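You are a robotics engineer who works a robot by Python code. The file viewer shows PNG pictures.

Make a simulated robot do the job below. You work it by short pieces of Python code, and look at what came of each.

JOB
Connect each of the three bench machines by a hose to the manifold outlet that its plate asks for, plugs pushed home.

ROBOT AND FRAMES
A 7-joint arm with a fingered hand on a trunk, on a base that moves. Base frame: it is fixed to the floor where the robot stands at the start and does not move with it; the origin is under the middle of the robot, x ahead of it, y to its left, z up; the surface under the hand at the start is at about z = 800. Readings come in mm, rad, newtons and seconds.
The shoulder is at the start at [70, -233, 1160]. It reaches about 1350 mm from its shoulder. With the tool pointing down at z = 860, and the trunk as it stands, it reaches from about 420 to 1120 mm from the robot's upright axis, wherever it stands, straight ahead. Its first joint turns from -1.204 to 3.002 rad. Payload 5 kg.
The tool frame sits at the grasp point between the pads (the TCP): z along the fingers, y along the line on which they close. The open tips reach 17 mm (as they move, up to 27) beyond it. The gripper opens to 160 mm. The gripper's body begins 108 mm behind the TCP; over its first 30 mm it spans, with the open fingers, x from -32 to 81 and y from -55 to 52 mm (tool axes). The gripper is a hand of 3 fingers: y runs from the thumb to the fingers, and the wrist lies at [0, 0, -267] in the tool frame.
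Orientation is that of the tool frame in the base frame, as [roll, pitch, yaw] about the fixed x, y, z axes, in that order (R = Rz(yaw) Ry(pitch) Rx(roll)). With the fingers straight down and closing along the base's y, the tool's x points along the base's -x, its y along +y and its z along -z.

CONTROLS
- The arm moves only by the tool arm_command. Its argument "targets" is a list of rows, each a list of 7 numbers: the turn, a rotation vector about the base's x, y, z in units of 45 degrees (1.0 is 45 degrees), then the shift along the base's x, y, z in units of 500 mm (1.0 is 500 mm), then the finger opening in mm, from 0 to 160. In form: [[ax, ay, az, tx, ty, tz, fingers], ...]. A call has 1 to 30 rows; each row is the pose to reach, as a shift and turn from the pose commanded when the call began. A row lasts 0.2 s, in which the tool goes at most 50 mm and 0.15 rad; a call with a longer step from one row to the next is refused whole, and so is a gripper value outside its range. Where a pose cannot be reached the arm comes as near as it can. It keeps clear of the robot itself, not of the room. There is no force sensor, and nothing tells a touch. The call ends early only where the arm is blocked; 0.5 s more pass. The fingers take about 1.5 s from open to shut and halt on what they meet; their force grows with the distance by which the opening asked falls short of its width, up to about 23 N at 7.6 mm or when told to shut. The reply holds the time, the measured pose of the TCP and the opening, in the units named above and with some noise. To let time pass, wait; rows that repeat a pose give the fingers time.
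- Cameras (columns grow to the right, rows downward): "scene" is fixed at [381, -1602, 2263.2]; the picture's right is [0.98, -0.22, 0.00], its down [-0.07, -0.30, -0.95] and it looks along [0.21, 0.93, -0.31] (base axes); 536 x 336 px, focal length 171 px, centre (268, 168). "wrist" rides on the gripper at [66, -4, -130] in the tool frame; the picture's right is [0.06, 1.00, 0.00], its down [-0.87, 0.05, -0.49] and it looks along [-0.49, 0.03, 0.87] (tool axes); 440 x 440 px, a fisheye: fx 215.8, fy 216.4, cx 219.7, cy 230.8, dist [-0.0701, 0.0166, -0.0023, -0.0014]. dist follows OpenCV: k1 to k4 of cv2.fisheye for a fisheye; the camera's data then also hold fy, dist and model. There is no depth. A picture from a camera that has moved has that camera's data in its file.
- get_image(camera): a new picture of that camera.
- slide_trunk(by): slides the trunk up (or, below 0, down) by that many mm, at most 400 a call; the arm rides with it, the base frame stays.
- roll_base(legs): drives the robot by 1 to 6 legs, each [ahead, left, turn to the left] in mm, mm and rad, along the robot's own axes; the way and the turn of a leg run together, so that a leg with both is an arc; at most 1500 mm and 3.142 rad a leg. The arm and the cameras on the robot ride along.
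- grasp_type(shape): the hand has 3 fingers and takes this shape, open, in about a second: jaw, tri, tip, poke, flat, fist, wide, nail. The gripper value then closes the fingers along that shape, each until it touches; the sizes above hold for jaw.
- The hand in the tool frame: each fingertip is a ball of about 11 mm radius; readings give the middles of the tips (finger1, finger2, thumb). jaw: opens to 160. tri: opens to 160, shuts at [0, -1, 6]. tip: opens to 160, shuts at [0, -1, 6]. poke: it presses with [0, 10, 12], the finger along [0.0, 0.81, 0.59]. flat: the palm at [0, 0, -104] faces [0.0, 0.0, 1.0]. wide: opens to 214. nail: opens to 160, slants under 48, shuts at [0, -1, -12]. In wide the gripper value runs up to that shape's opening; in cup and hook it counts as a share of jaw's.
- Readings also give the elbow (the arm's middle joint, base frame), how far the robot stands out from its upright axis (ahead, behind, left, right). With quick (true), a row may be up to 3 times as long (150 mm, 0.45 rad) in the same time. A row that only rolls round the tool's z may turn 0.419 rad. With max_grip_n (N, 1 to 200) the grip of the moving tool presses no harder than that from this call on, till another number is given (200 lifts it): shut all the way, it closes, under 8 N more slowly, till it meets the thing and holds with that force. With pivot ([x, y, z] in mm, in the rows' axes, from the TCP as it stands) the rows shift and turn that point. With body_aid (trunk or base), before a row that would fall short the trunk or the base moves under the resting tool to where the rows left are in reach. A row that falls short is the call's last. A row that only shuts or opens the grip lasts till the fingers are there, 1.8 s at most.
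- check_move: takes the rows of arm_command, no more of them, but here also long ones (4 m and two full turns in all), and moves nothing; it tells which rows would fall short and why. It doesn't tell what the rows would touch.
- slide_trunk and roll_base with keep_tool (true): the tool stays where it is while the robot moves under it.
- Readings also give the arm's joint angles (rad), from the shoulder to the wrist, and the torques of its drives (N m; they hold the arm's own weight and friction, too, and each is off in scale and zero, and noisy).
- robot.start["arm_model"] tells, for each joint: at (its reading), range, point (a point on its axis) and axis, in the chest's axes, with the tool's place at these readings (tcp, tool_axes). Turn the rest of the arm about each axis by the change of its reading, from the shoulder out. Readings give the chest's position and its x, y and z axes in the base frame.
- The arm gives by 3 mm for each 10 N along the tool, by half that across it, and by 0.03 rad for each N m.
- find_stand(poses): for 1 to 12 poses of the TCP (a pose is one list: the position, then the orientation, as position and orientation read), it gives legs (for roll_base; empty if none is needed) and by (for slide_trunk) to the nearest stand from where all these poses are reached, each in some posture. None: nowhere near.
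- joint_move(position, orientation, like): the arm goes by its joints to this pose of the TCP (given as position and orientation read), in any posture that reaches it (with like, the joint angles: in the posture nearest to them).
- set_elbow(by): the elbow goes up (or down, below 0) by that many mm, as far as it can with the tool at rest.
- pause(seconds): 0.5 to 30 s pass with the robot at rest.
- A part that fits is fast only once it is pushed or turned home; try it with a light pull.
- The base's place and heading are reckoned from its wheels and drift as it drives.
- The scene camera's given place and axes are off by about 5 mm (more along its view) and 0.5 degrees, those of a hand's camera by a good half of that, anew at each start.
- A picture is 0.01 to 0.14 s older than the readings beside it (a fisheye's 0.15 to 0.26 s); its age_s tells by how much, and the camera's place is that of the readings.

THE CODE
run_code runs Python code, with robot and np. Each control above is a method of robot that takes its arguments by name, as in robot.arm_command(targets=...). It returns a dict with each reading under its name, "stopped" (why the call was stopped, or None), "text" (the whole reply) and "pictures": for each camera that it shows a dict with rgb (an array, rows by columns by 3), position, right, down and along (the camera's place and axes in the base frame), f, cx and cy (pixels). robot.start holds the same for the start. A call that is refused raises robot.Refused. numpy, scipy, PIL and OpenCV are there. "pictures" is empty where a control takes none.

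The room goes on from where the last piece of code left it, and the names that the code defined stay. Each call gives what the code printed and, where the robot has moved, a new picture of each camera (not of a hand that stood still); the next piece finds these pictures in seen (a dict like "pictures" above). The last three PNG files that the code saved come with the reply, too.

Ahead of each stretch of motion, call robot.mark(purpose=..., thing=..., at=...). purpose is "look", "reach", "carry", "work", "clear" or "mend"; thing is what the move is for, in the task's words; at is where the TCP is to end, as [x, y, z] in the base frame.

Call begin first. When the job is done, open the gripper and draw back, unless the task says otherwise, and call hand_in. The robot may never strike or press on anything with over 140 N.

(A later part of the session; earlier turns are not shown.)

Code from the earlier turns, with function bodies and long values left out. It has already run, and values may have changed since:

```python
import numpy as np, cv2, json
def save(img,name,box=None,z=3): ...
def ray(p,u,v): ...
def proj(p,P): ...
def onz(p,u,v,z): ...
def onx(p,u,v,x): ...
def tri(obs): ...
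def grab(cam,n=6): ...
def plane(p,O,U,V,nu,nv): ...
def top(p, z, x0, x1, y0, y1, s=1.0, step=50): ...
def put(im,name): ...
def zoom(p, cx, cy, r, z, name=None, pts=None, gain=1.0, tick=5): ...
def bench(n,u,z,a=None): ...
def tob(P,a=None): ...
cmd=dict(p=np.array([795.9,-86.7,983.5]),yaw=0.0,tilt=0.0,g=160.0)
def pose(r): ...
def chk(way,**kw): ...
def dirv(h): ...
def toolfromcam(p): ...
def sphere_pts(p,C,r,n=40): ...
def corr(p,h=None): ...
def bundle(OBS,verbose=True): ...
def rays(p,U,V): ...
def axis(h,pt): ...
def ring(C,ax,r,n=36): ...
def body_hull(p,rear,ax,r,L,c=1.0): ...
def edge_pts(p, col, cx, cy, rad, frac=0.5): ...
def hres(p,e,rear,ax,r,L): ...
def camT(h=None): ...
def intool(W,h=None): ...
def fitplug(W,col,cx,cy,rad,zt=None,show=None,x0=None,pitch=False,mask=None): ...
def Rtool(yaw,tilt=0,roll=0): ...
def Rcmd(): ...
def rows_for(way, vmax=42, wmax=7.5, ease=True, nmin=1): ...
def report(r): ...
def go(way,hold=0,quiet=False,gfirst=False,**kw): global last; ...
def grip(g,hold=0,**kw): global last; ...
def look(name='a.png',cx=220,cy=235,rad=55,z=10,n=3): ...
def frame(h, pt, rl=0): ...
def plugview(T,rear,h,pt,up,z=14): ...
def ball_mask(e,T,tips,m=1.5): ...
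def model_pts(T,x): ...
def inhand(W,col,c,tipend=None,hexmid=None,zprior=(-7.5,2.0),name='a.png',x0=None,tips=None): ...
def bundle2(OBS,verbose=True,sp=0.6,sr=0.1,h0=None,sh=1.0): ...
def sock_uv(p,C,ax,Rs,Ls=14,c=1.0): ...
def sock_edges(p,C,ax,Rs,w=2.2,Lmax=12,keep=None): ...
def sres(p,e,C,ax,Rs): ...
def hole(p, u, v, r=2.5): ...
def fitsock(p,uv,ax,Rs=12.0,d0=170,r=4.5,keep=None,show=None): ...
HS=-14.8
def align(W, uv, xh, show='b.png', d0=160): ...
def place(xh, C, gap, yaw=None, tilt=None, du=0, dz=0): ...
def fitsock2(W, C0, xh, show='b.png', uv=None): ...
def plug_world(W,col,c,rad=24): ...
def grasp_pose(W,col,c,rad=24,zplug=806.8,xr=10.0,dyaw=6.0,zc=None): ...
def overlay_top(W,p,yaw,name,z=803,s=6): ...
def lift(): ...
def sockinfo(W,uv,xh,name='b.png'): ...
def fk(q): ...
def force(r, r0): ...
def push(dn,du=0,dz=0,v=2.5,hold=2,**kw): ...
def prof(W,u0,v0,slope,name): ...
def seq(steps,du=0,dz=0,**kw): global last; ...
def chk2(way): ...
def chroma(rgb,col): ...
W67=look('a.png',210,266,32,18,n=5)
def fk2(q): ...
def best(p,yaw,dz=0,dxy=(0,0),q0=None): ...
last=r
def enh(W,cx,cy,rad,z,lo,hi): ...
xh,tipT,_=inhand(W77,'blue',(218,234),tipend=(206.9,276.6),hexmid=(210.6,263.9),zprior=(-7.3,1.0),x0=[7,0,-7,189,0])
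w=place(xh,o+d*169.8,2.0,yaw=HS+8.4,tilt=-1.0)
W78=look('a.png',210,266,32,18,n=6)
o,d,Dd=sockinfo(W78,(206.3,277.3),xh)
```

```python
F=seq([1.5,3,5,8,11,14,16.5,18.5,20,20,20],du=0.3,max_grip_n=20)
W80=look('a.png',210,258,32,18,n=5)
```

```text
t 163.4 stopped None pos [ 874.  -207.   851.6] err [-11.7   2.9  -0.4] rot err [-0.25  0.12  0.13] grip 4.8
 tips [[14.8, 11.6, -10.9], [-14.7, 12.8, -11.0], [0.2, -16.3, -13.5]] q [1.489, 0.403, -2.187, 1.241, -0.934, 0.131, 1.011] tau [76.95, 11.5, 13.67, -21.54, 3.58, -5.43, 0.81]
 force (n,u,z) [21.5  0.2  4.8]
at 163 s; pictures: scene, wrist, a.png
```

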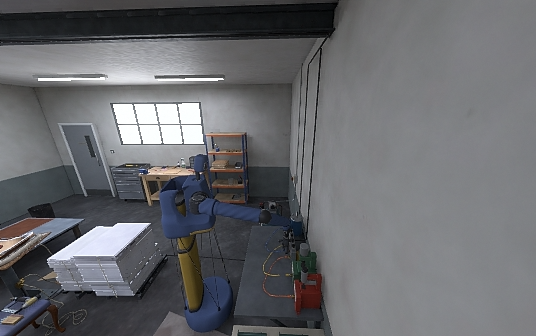

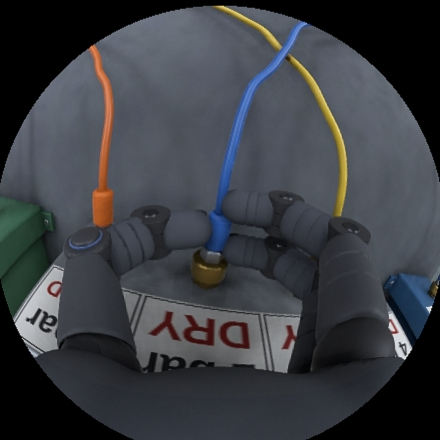

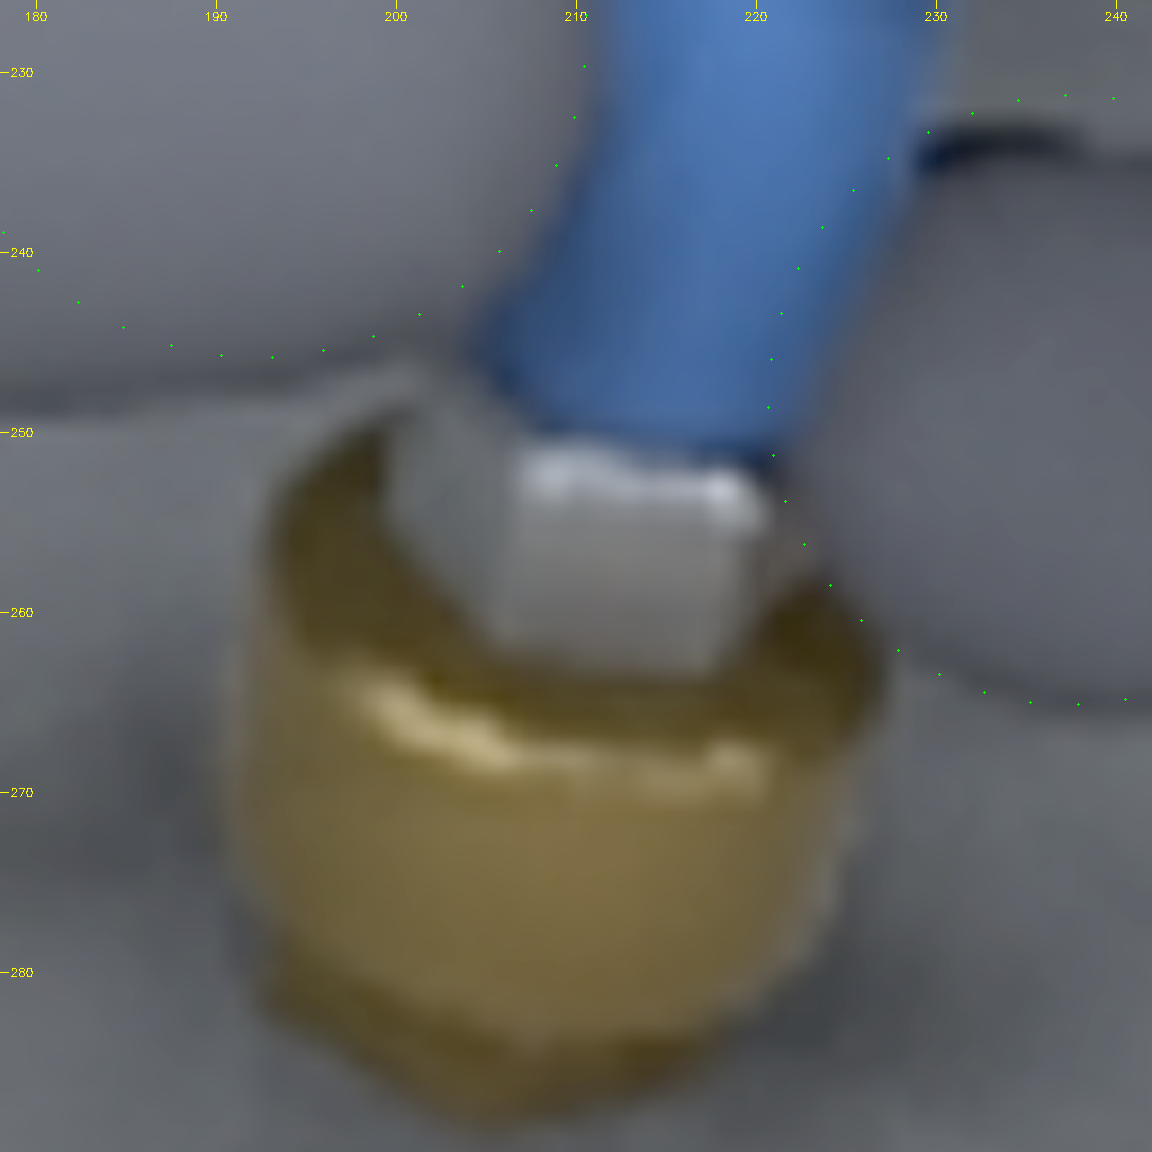

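```python
F=seq([-3,-7,-10,-12,-12,-12])
W81=look('a.png',210,258,32,18,n=5)
```

```text
t 164.7 stopped None pos [ 873.  -207.4  852. ] err [-1.1 -0.6 -0. ] rot err [-0.16 -0.07  0.07] grip 4.4
 tips [[14.8, 11.6, -10.9], [-14.9, 13.9, -10.9], [0.2, -16.3, -13.5]] q [1.492, 0.412, -2.18, 1.258, -0.937, 0.12, 1.019] tau [61.22, 2.97, 10.56, -1.38, -0.13, -0.62, 0.77]
 force (n,u,z) [-1.1 -1.2  1.4]
at 165 s; pictures: scene, wrist, a.png
```

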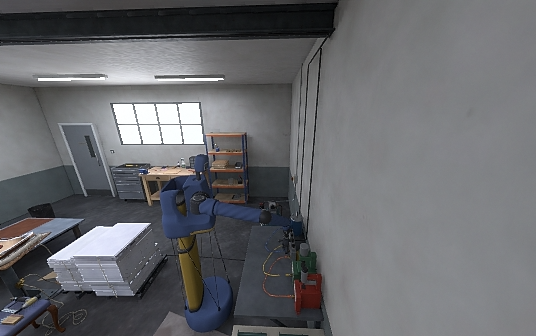

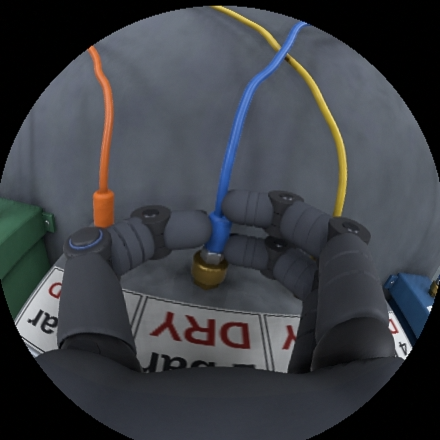

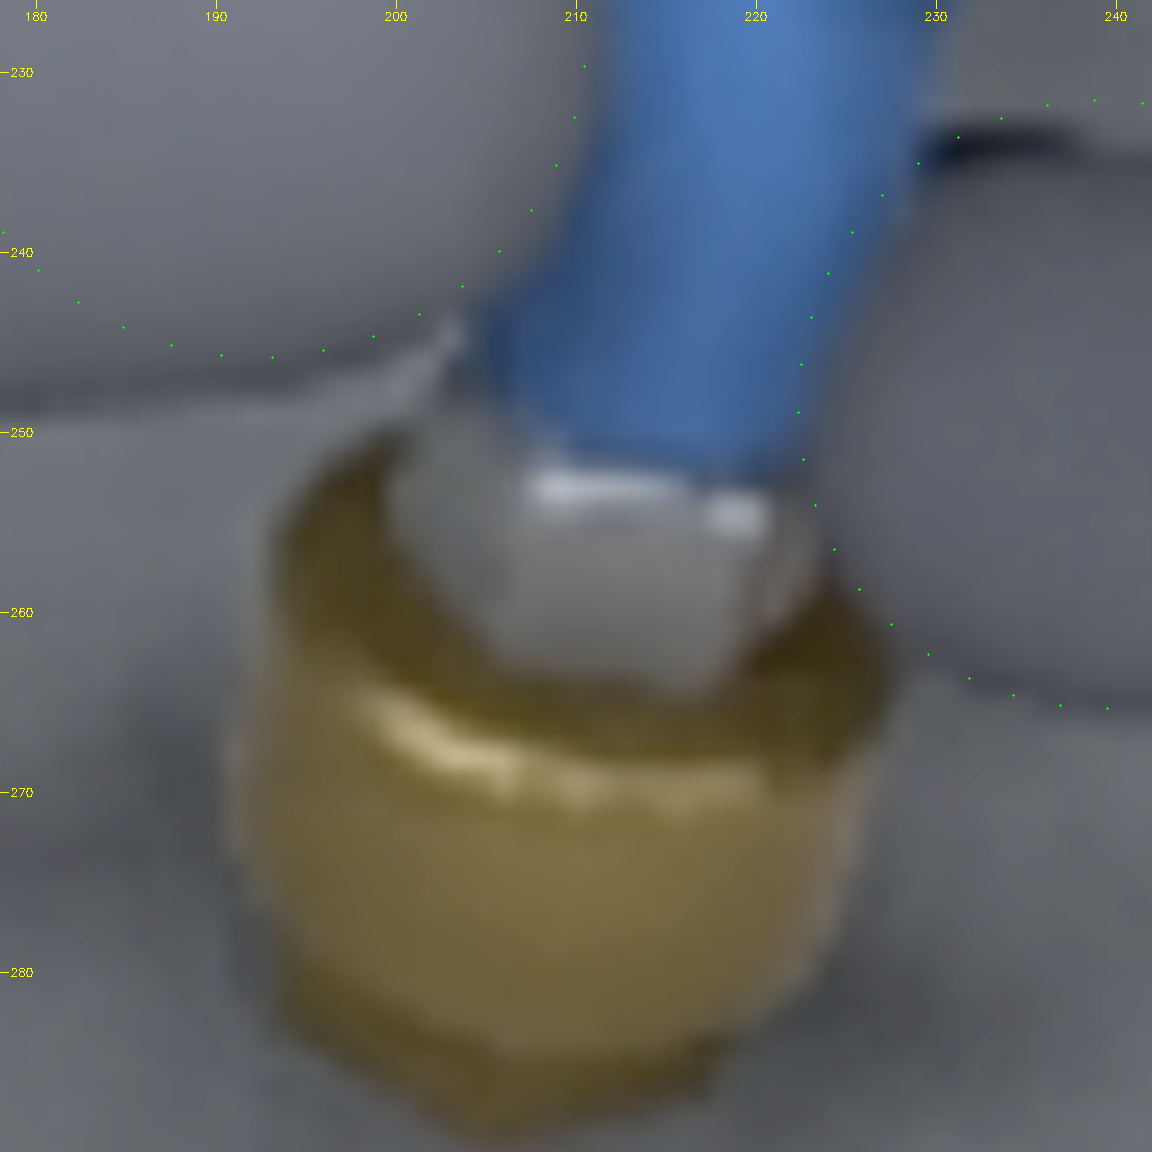

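```python
F=seq([-2,-4,-4,-4])
W82=look('a.png',210,258,32,18,n=5)
```

```text
t 165.6 stopped None pos [ 871.4 -207.9  852.7] err [ 1.2 -2.1  0.7] rot err [-0.04 -0.08  0.06] grip 4.3
 tips [[14.6, 10.6, -11.3], [-14.9, 13.9, -10.9], [0.2, -16.3, -13.5]] q [1.494, 0.415, -2.178, 1.267, -0.939, 0.115, 1.023] tau [55.34, 0.47, 10.22, 7.05, -1.14, 1.28, 0.77]
 force (n,u,z) [-9.5 -0.7 -0.1]
at 166 s; pictures: scene, wrist, a.png
```

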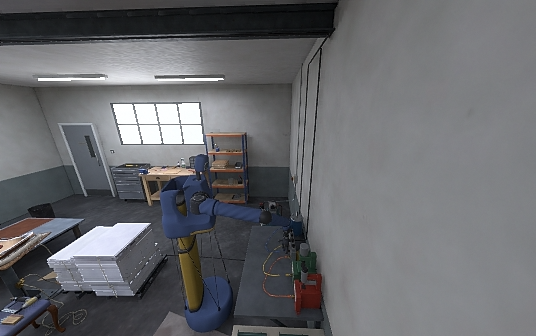

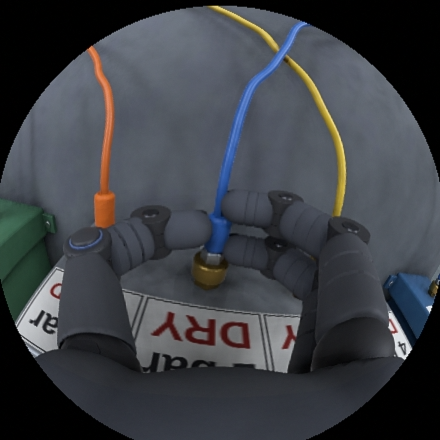

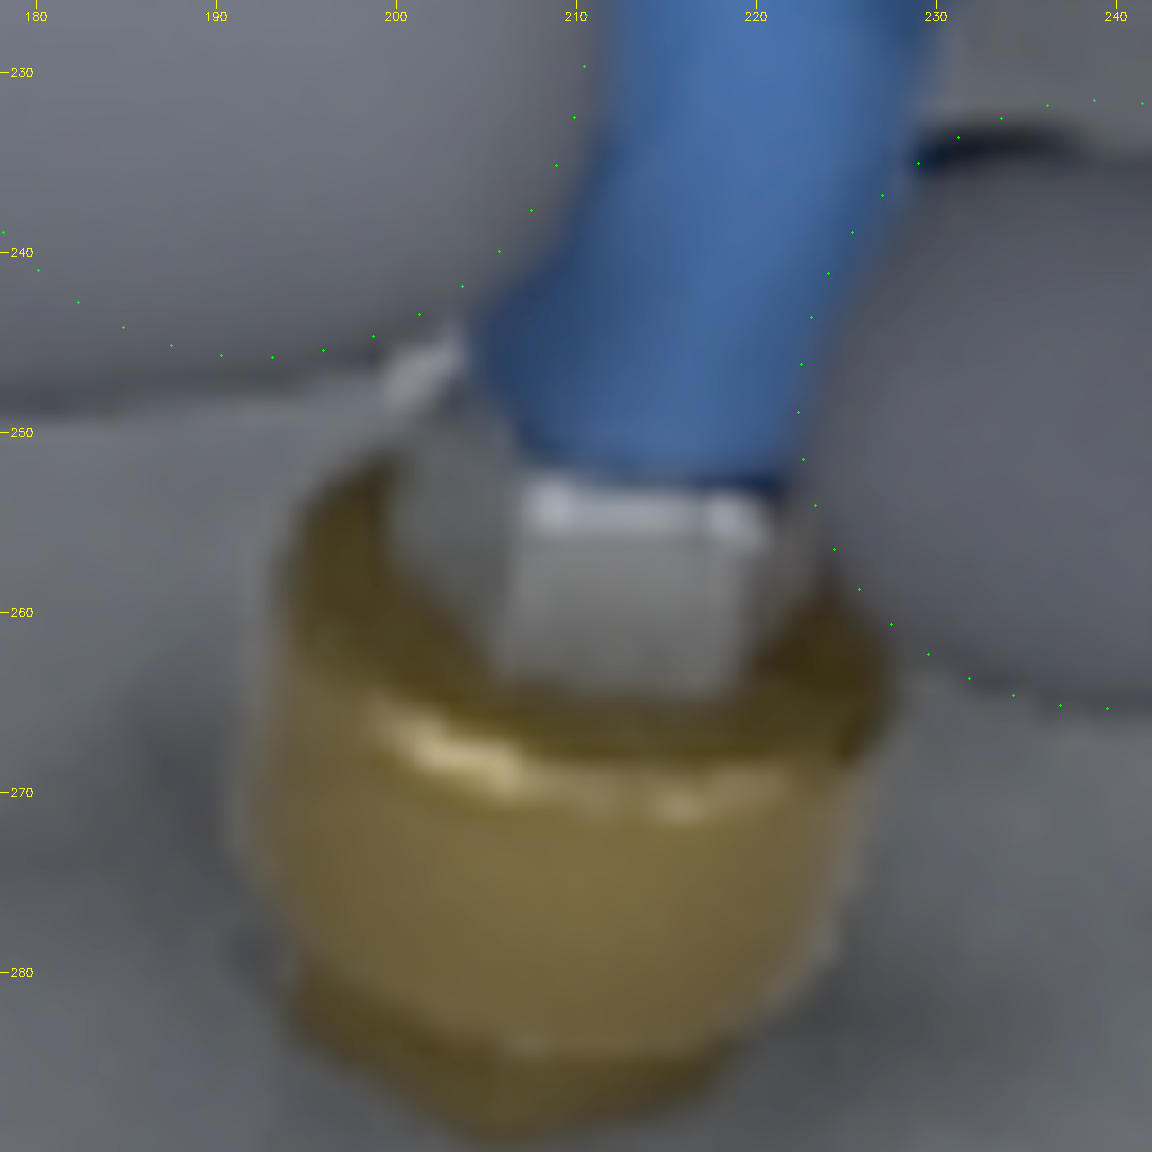

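```python
p_rel=cmd['p']+bench(3.5,0,0,HS)
up=p_rel+bench(-5,0,28,HS)
mid=up+bench(-45,0,50,HS)
fin=bench(700,10,1040)
robot.mark(purpose='clear',thing='blue hose plug in the 2 bar DRY outlet',at=[float(v) for v in fin])
go([(p_rel,cmd['yaw'],cmd['tilt'],27)],nmin=1,hold=1,max_grip_n=200)
go([(up,cmd['yaw'],0,27),(mid,-9,0,45),(fin,HS+3,0,150)],vmax=30,hold=2)
W83=grab('wrist',8)
im=W83['rgb'][::-1,::-1]; put(cv2.resize(np.ascontiguousarray(im).astype(np.uint8),None,fx=3,fy=3,interpolation=cv2.INTER_CUBIC),'a.png')
S=grab('scene',12)
put(top(S,830,400,1100,-850,400,1.1,100),'b.png')
```

```text
t 166.5 stopped None pos [ 870.  -207.6  853.5] err [-3.6 -0.9  1.5] rot err [-0.04 -0.08 -0.05] grip 24.1
 tips [[14.7, 23.5, -11.7], [-14.9, 23.3, -12.6], [0.0, -26.0, -12.9]] q [1.491, 0.414, -2.178, 1.26, -0.941, 0.119, 1.019] tau [60.6, 1.18, 9.55, -0.64, 0.5, -0.88, 0.44]
t 169.8 stopped None pos [ 675.8 -171.5 1044.2] err [-2.9  0.   4.2] rot err [ 0.05 -0.19  0.02] grip 149.9
 tips [[15.1, 84.8, 6.3], [-15.8, 86.0, 6.6], [0.8, -87.8, 4.7]] q [1.73, 0.634, -2.084, 1.99, -1.131, -0.059, 1.518] tau [48.85, -2.67, 12.77, 0.99, 0.75, -0.7, 0.74]
at 170 s; pictures: scene, wrist, a.png, b.png
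```

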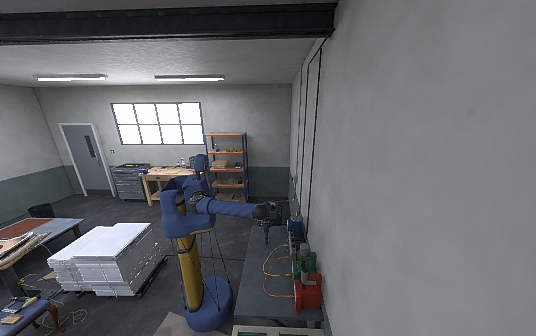

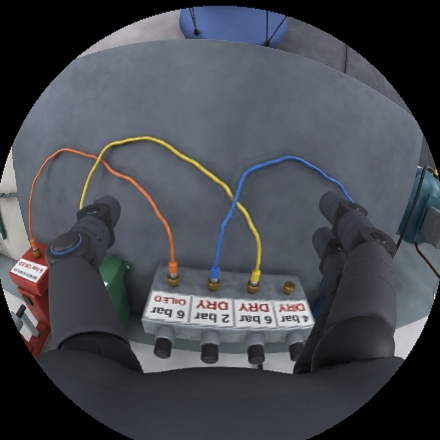

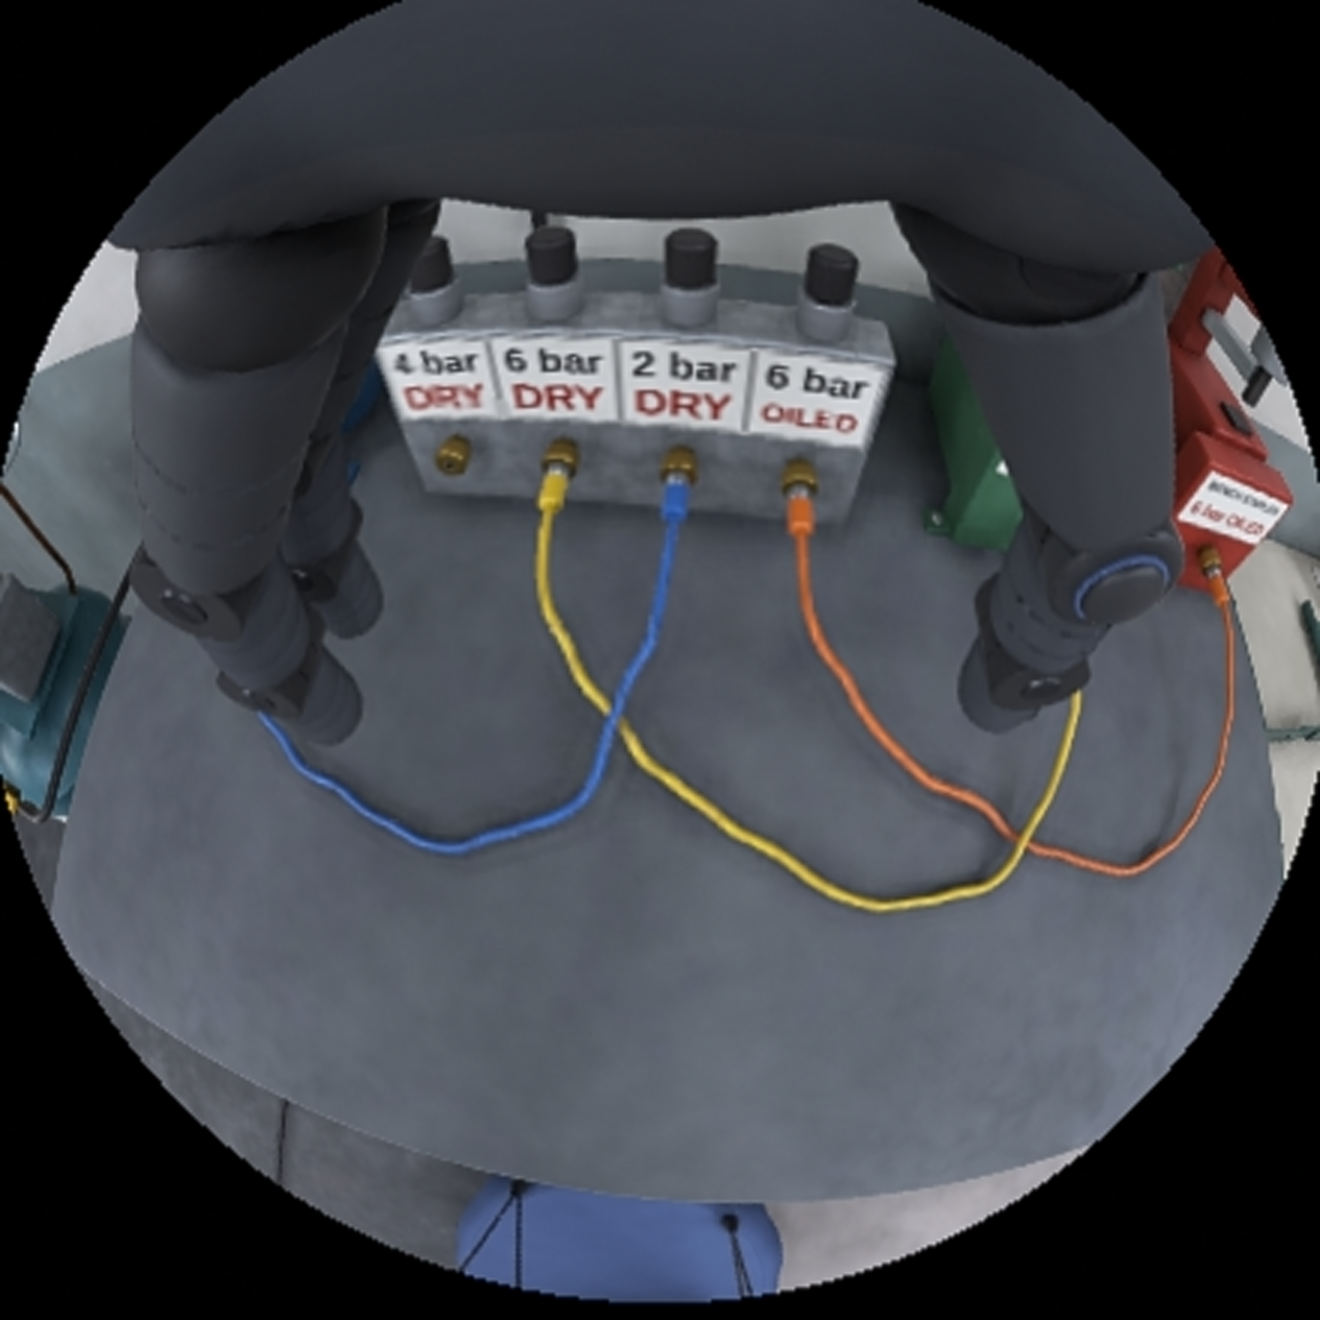

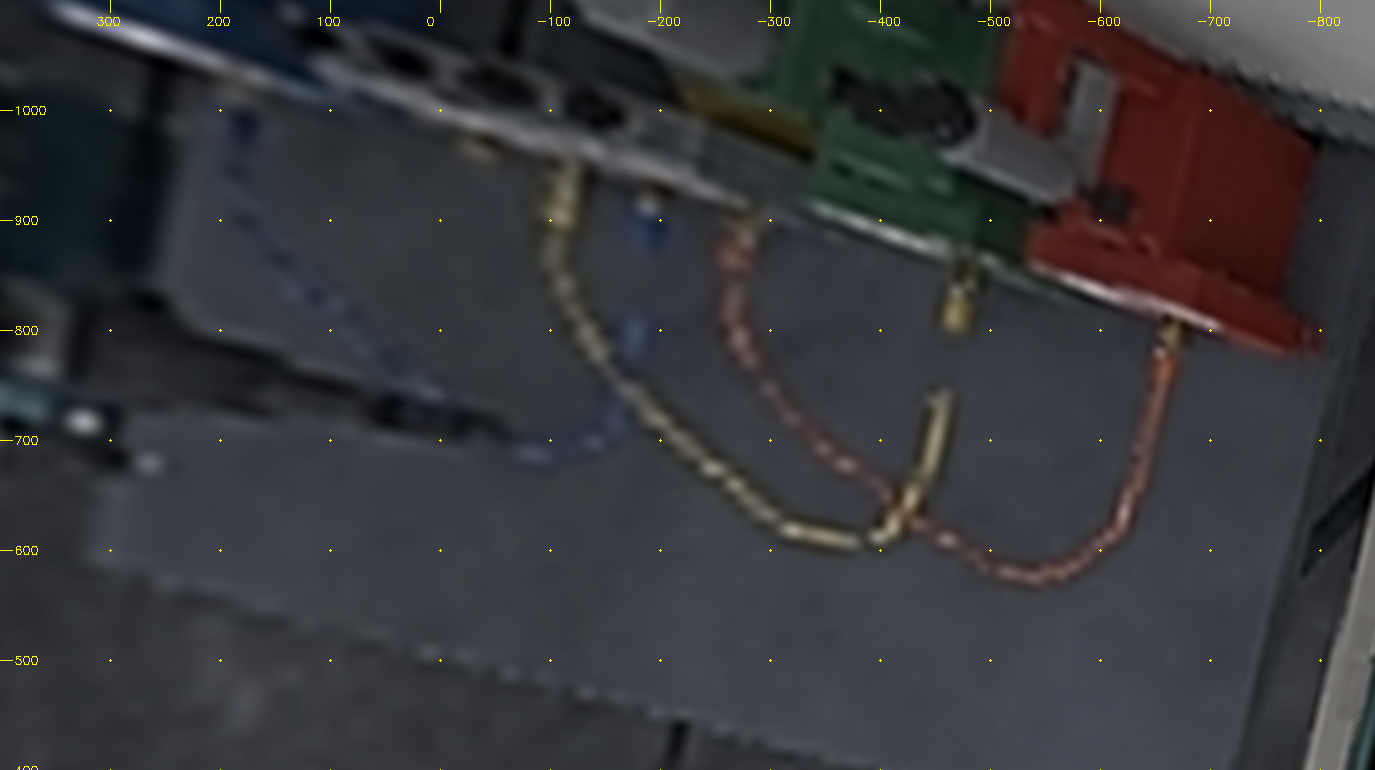

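```python
put(zoom(W83,215,278,52,12,None,gain=1.4),'a.png')
put(zoom(S,292,262,48,12,None,gain=1.5),'b.png')
```

```text
at 170 s; pictures: a.png, b.png
```

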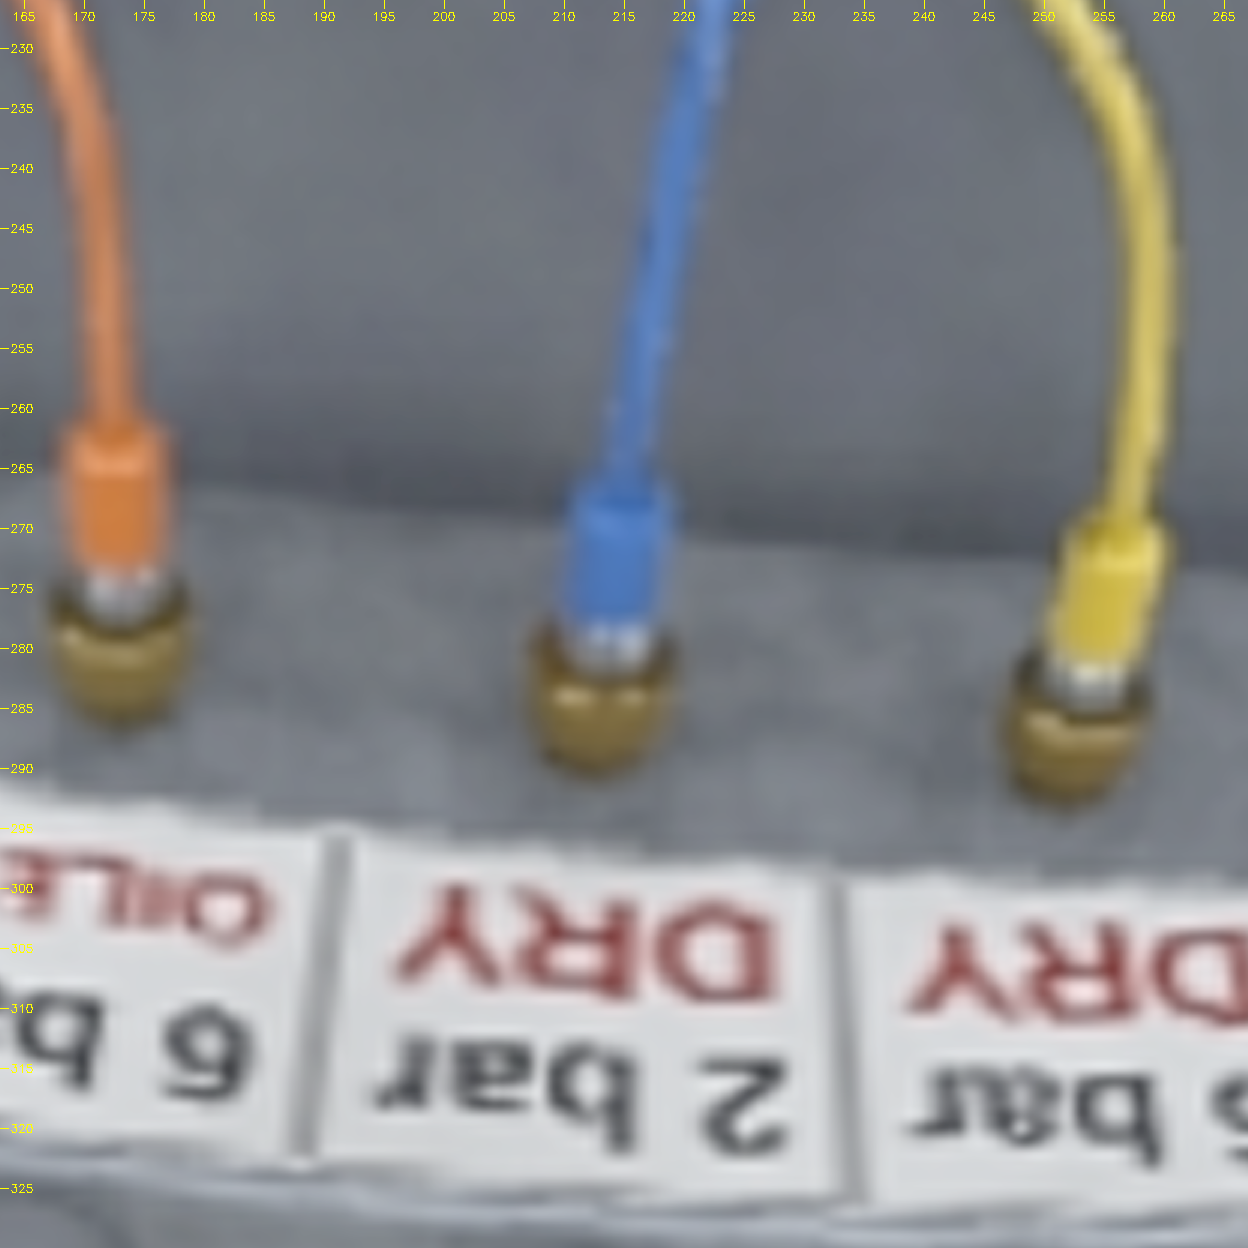

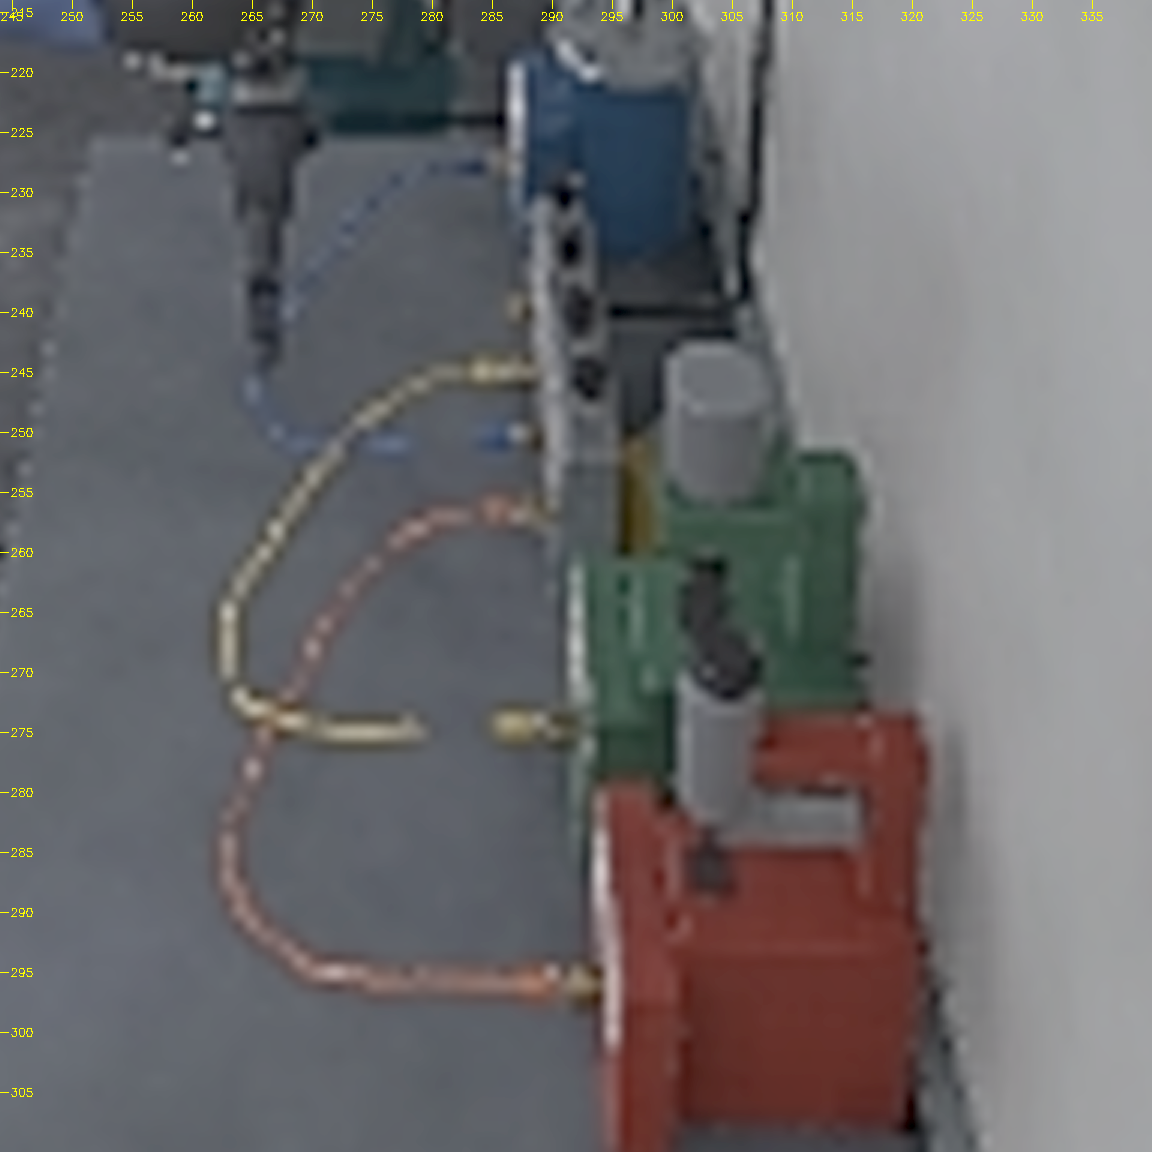

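Request:
hand_in()

```text
Handed in.
```

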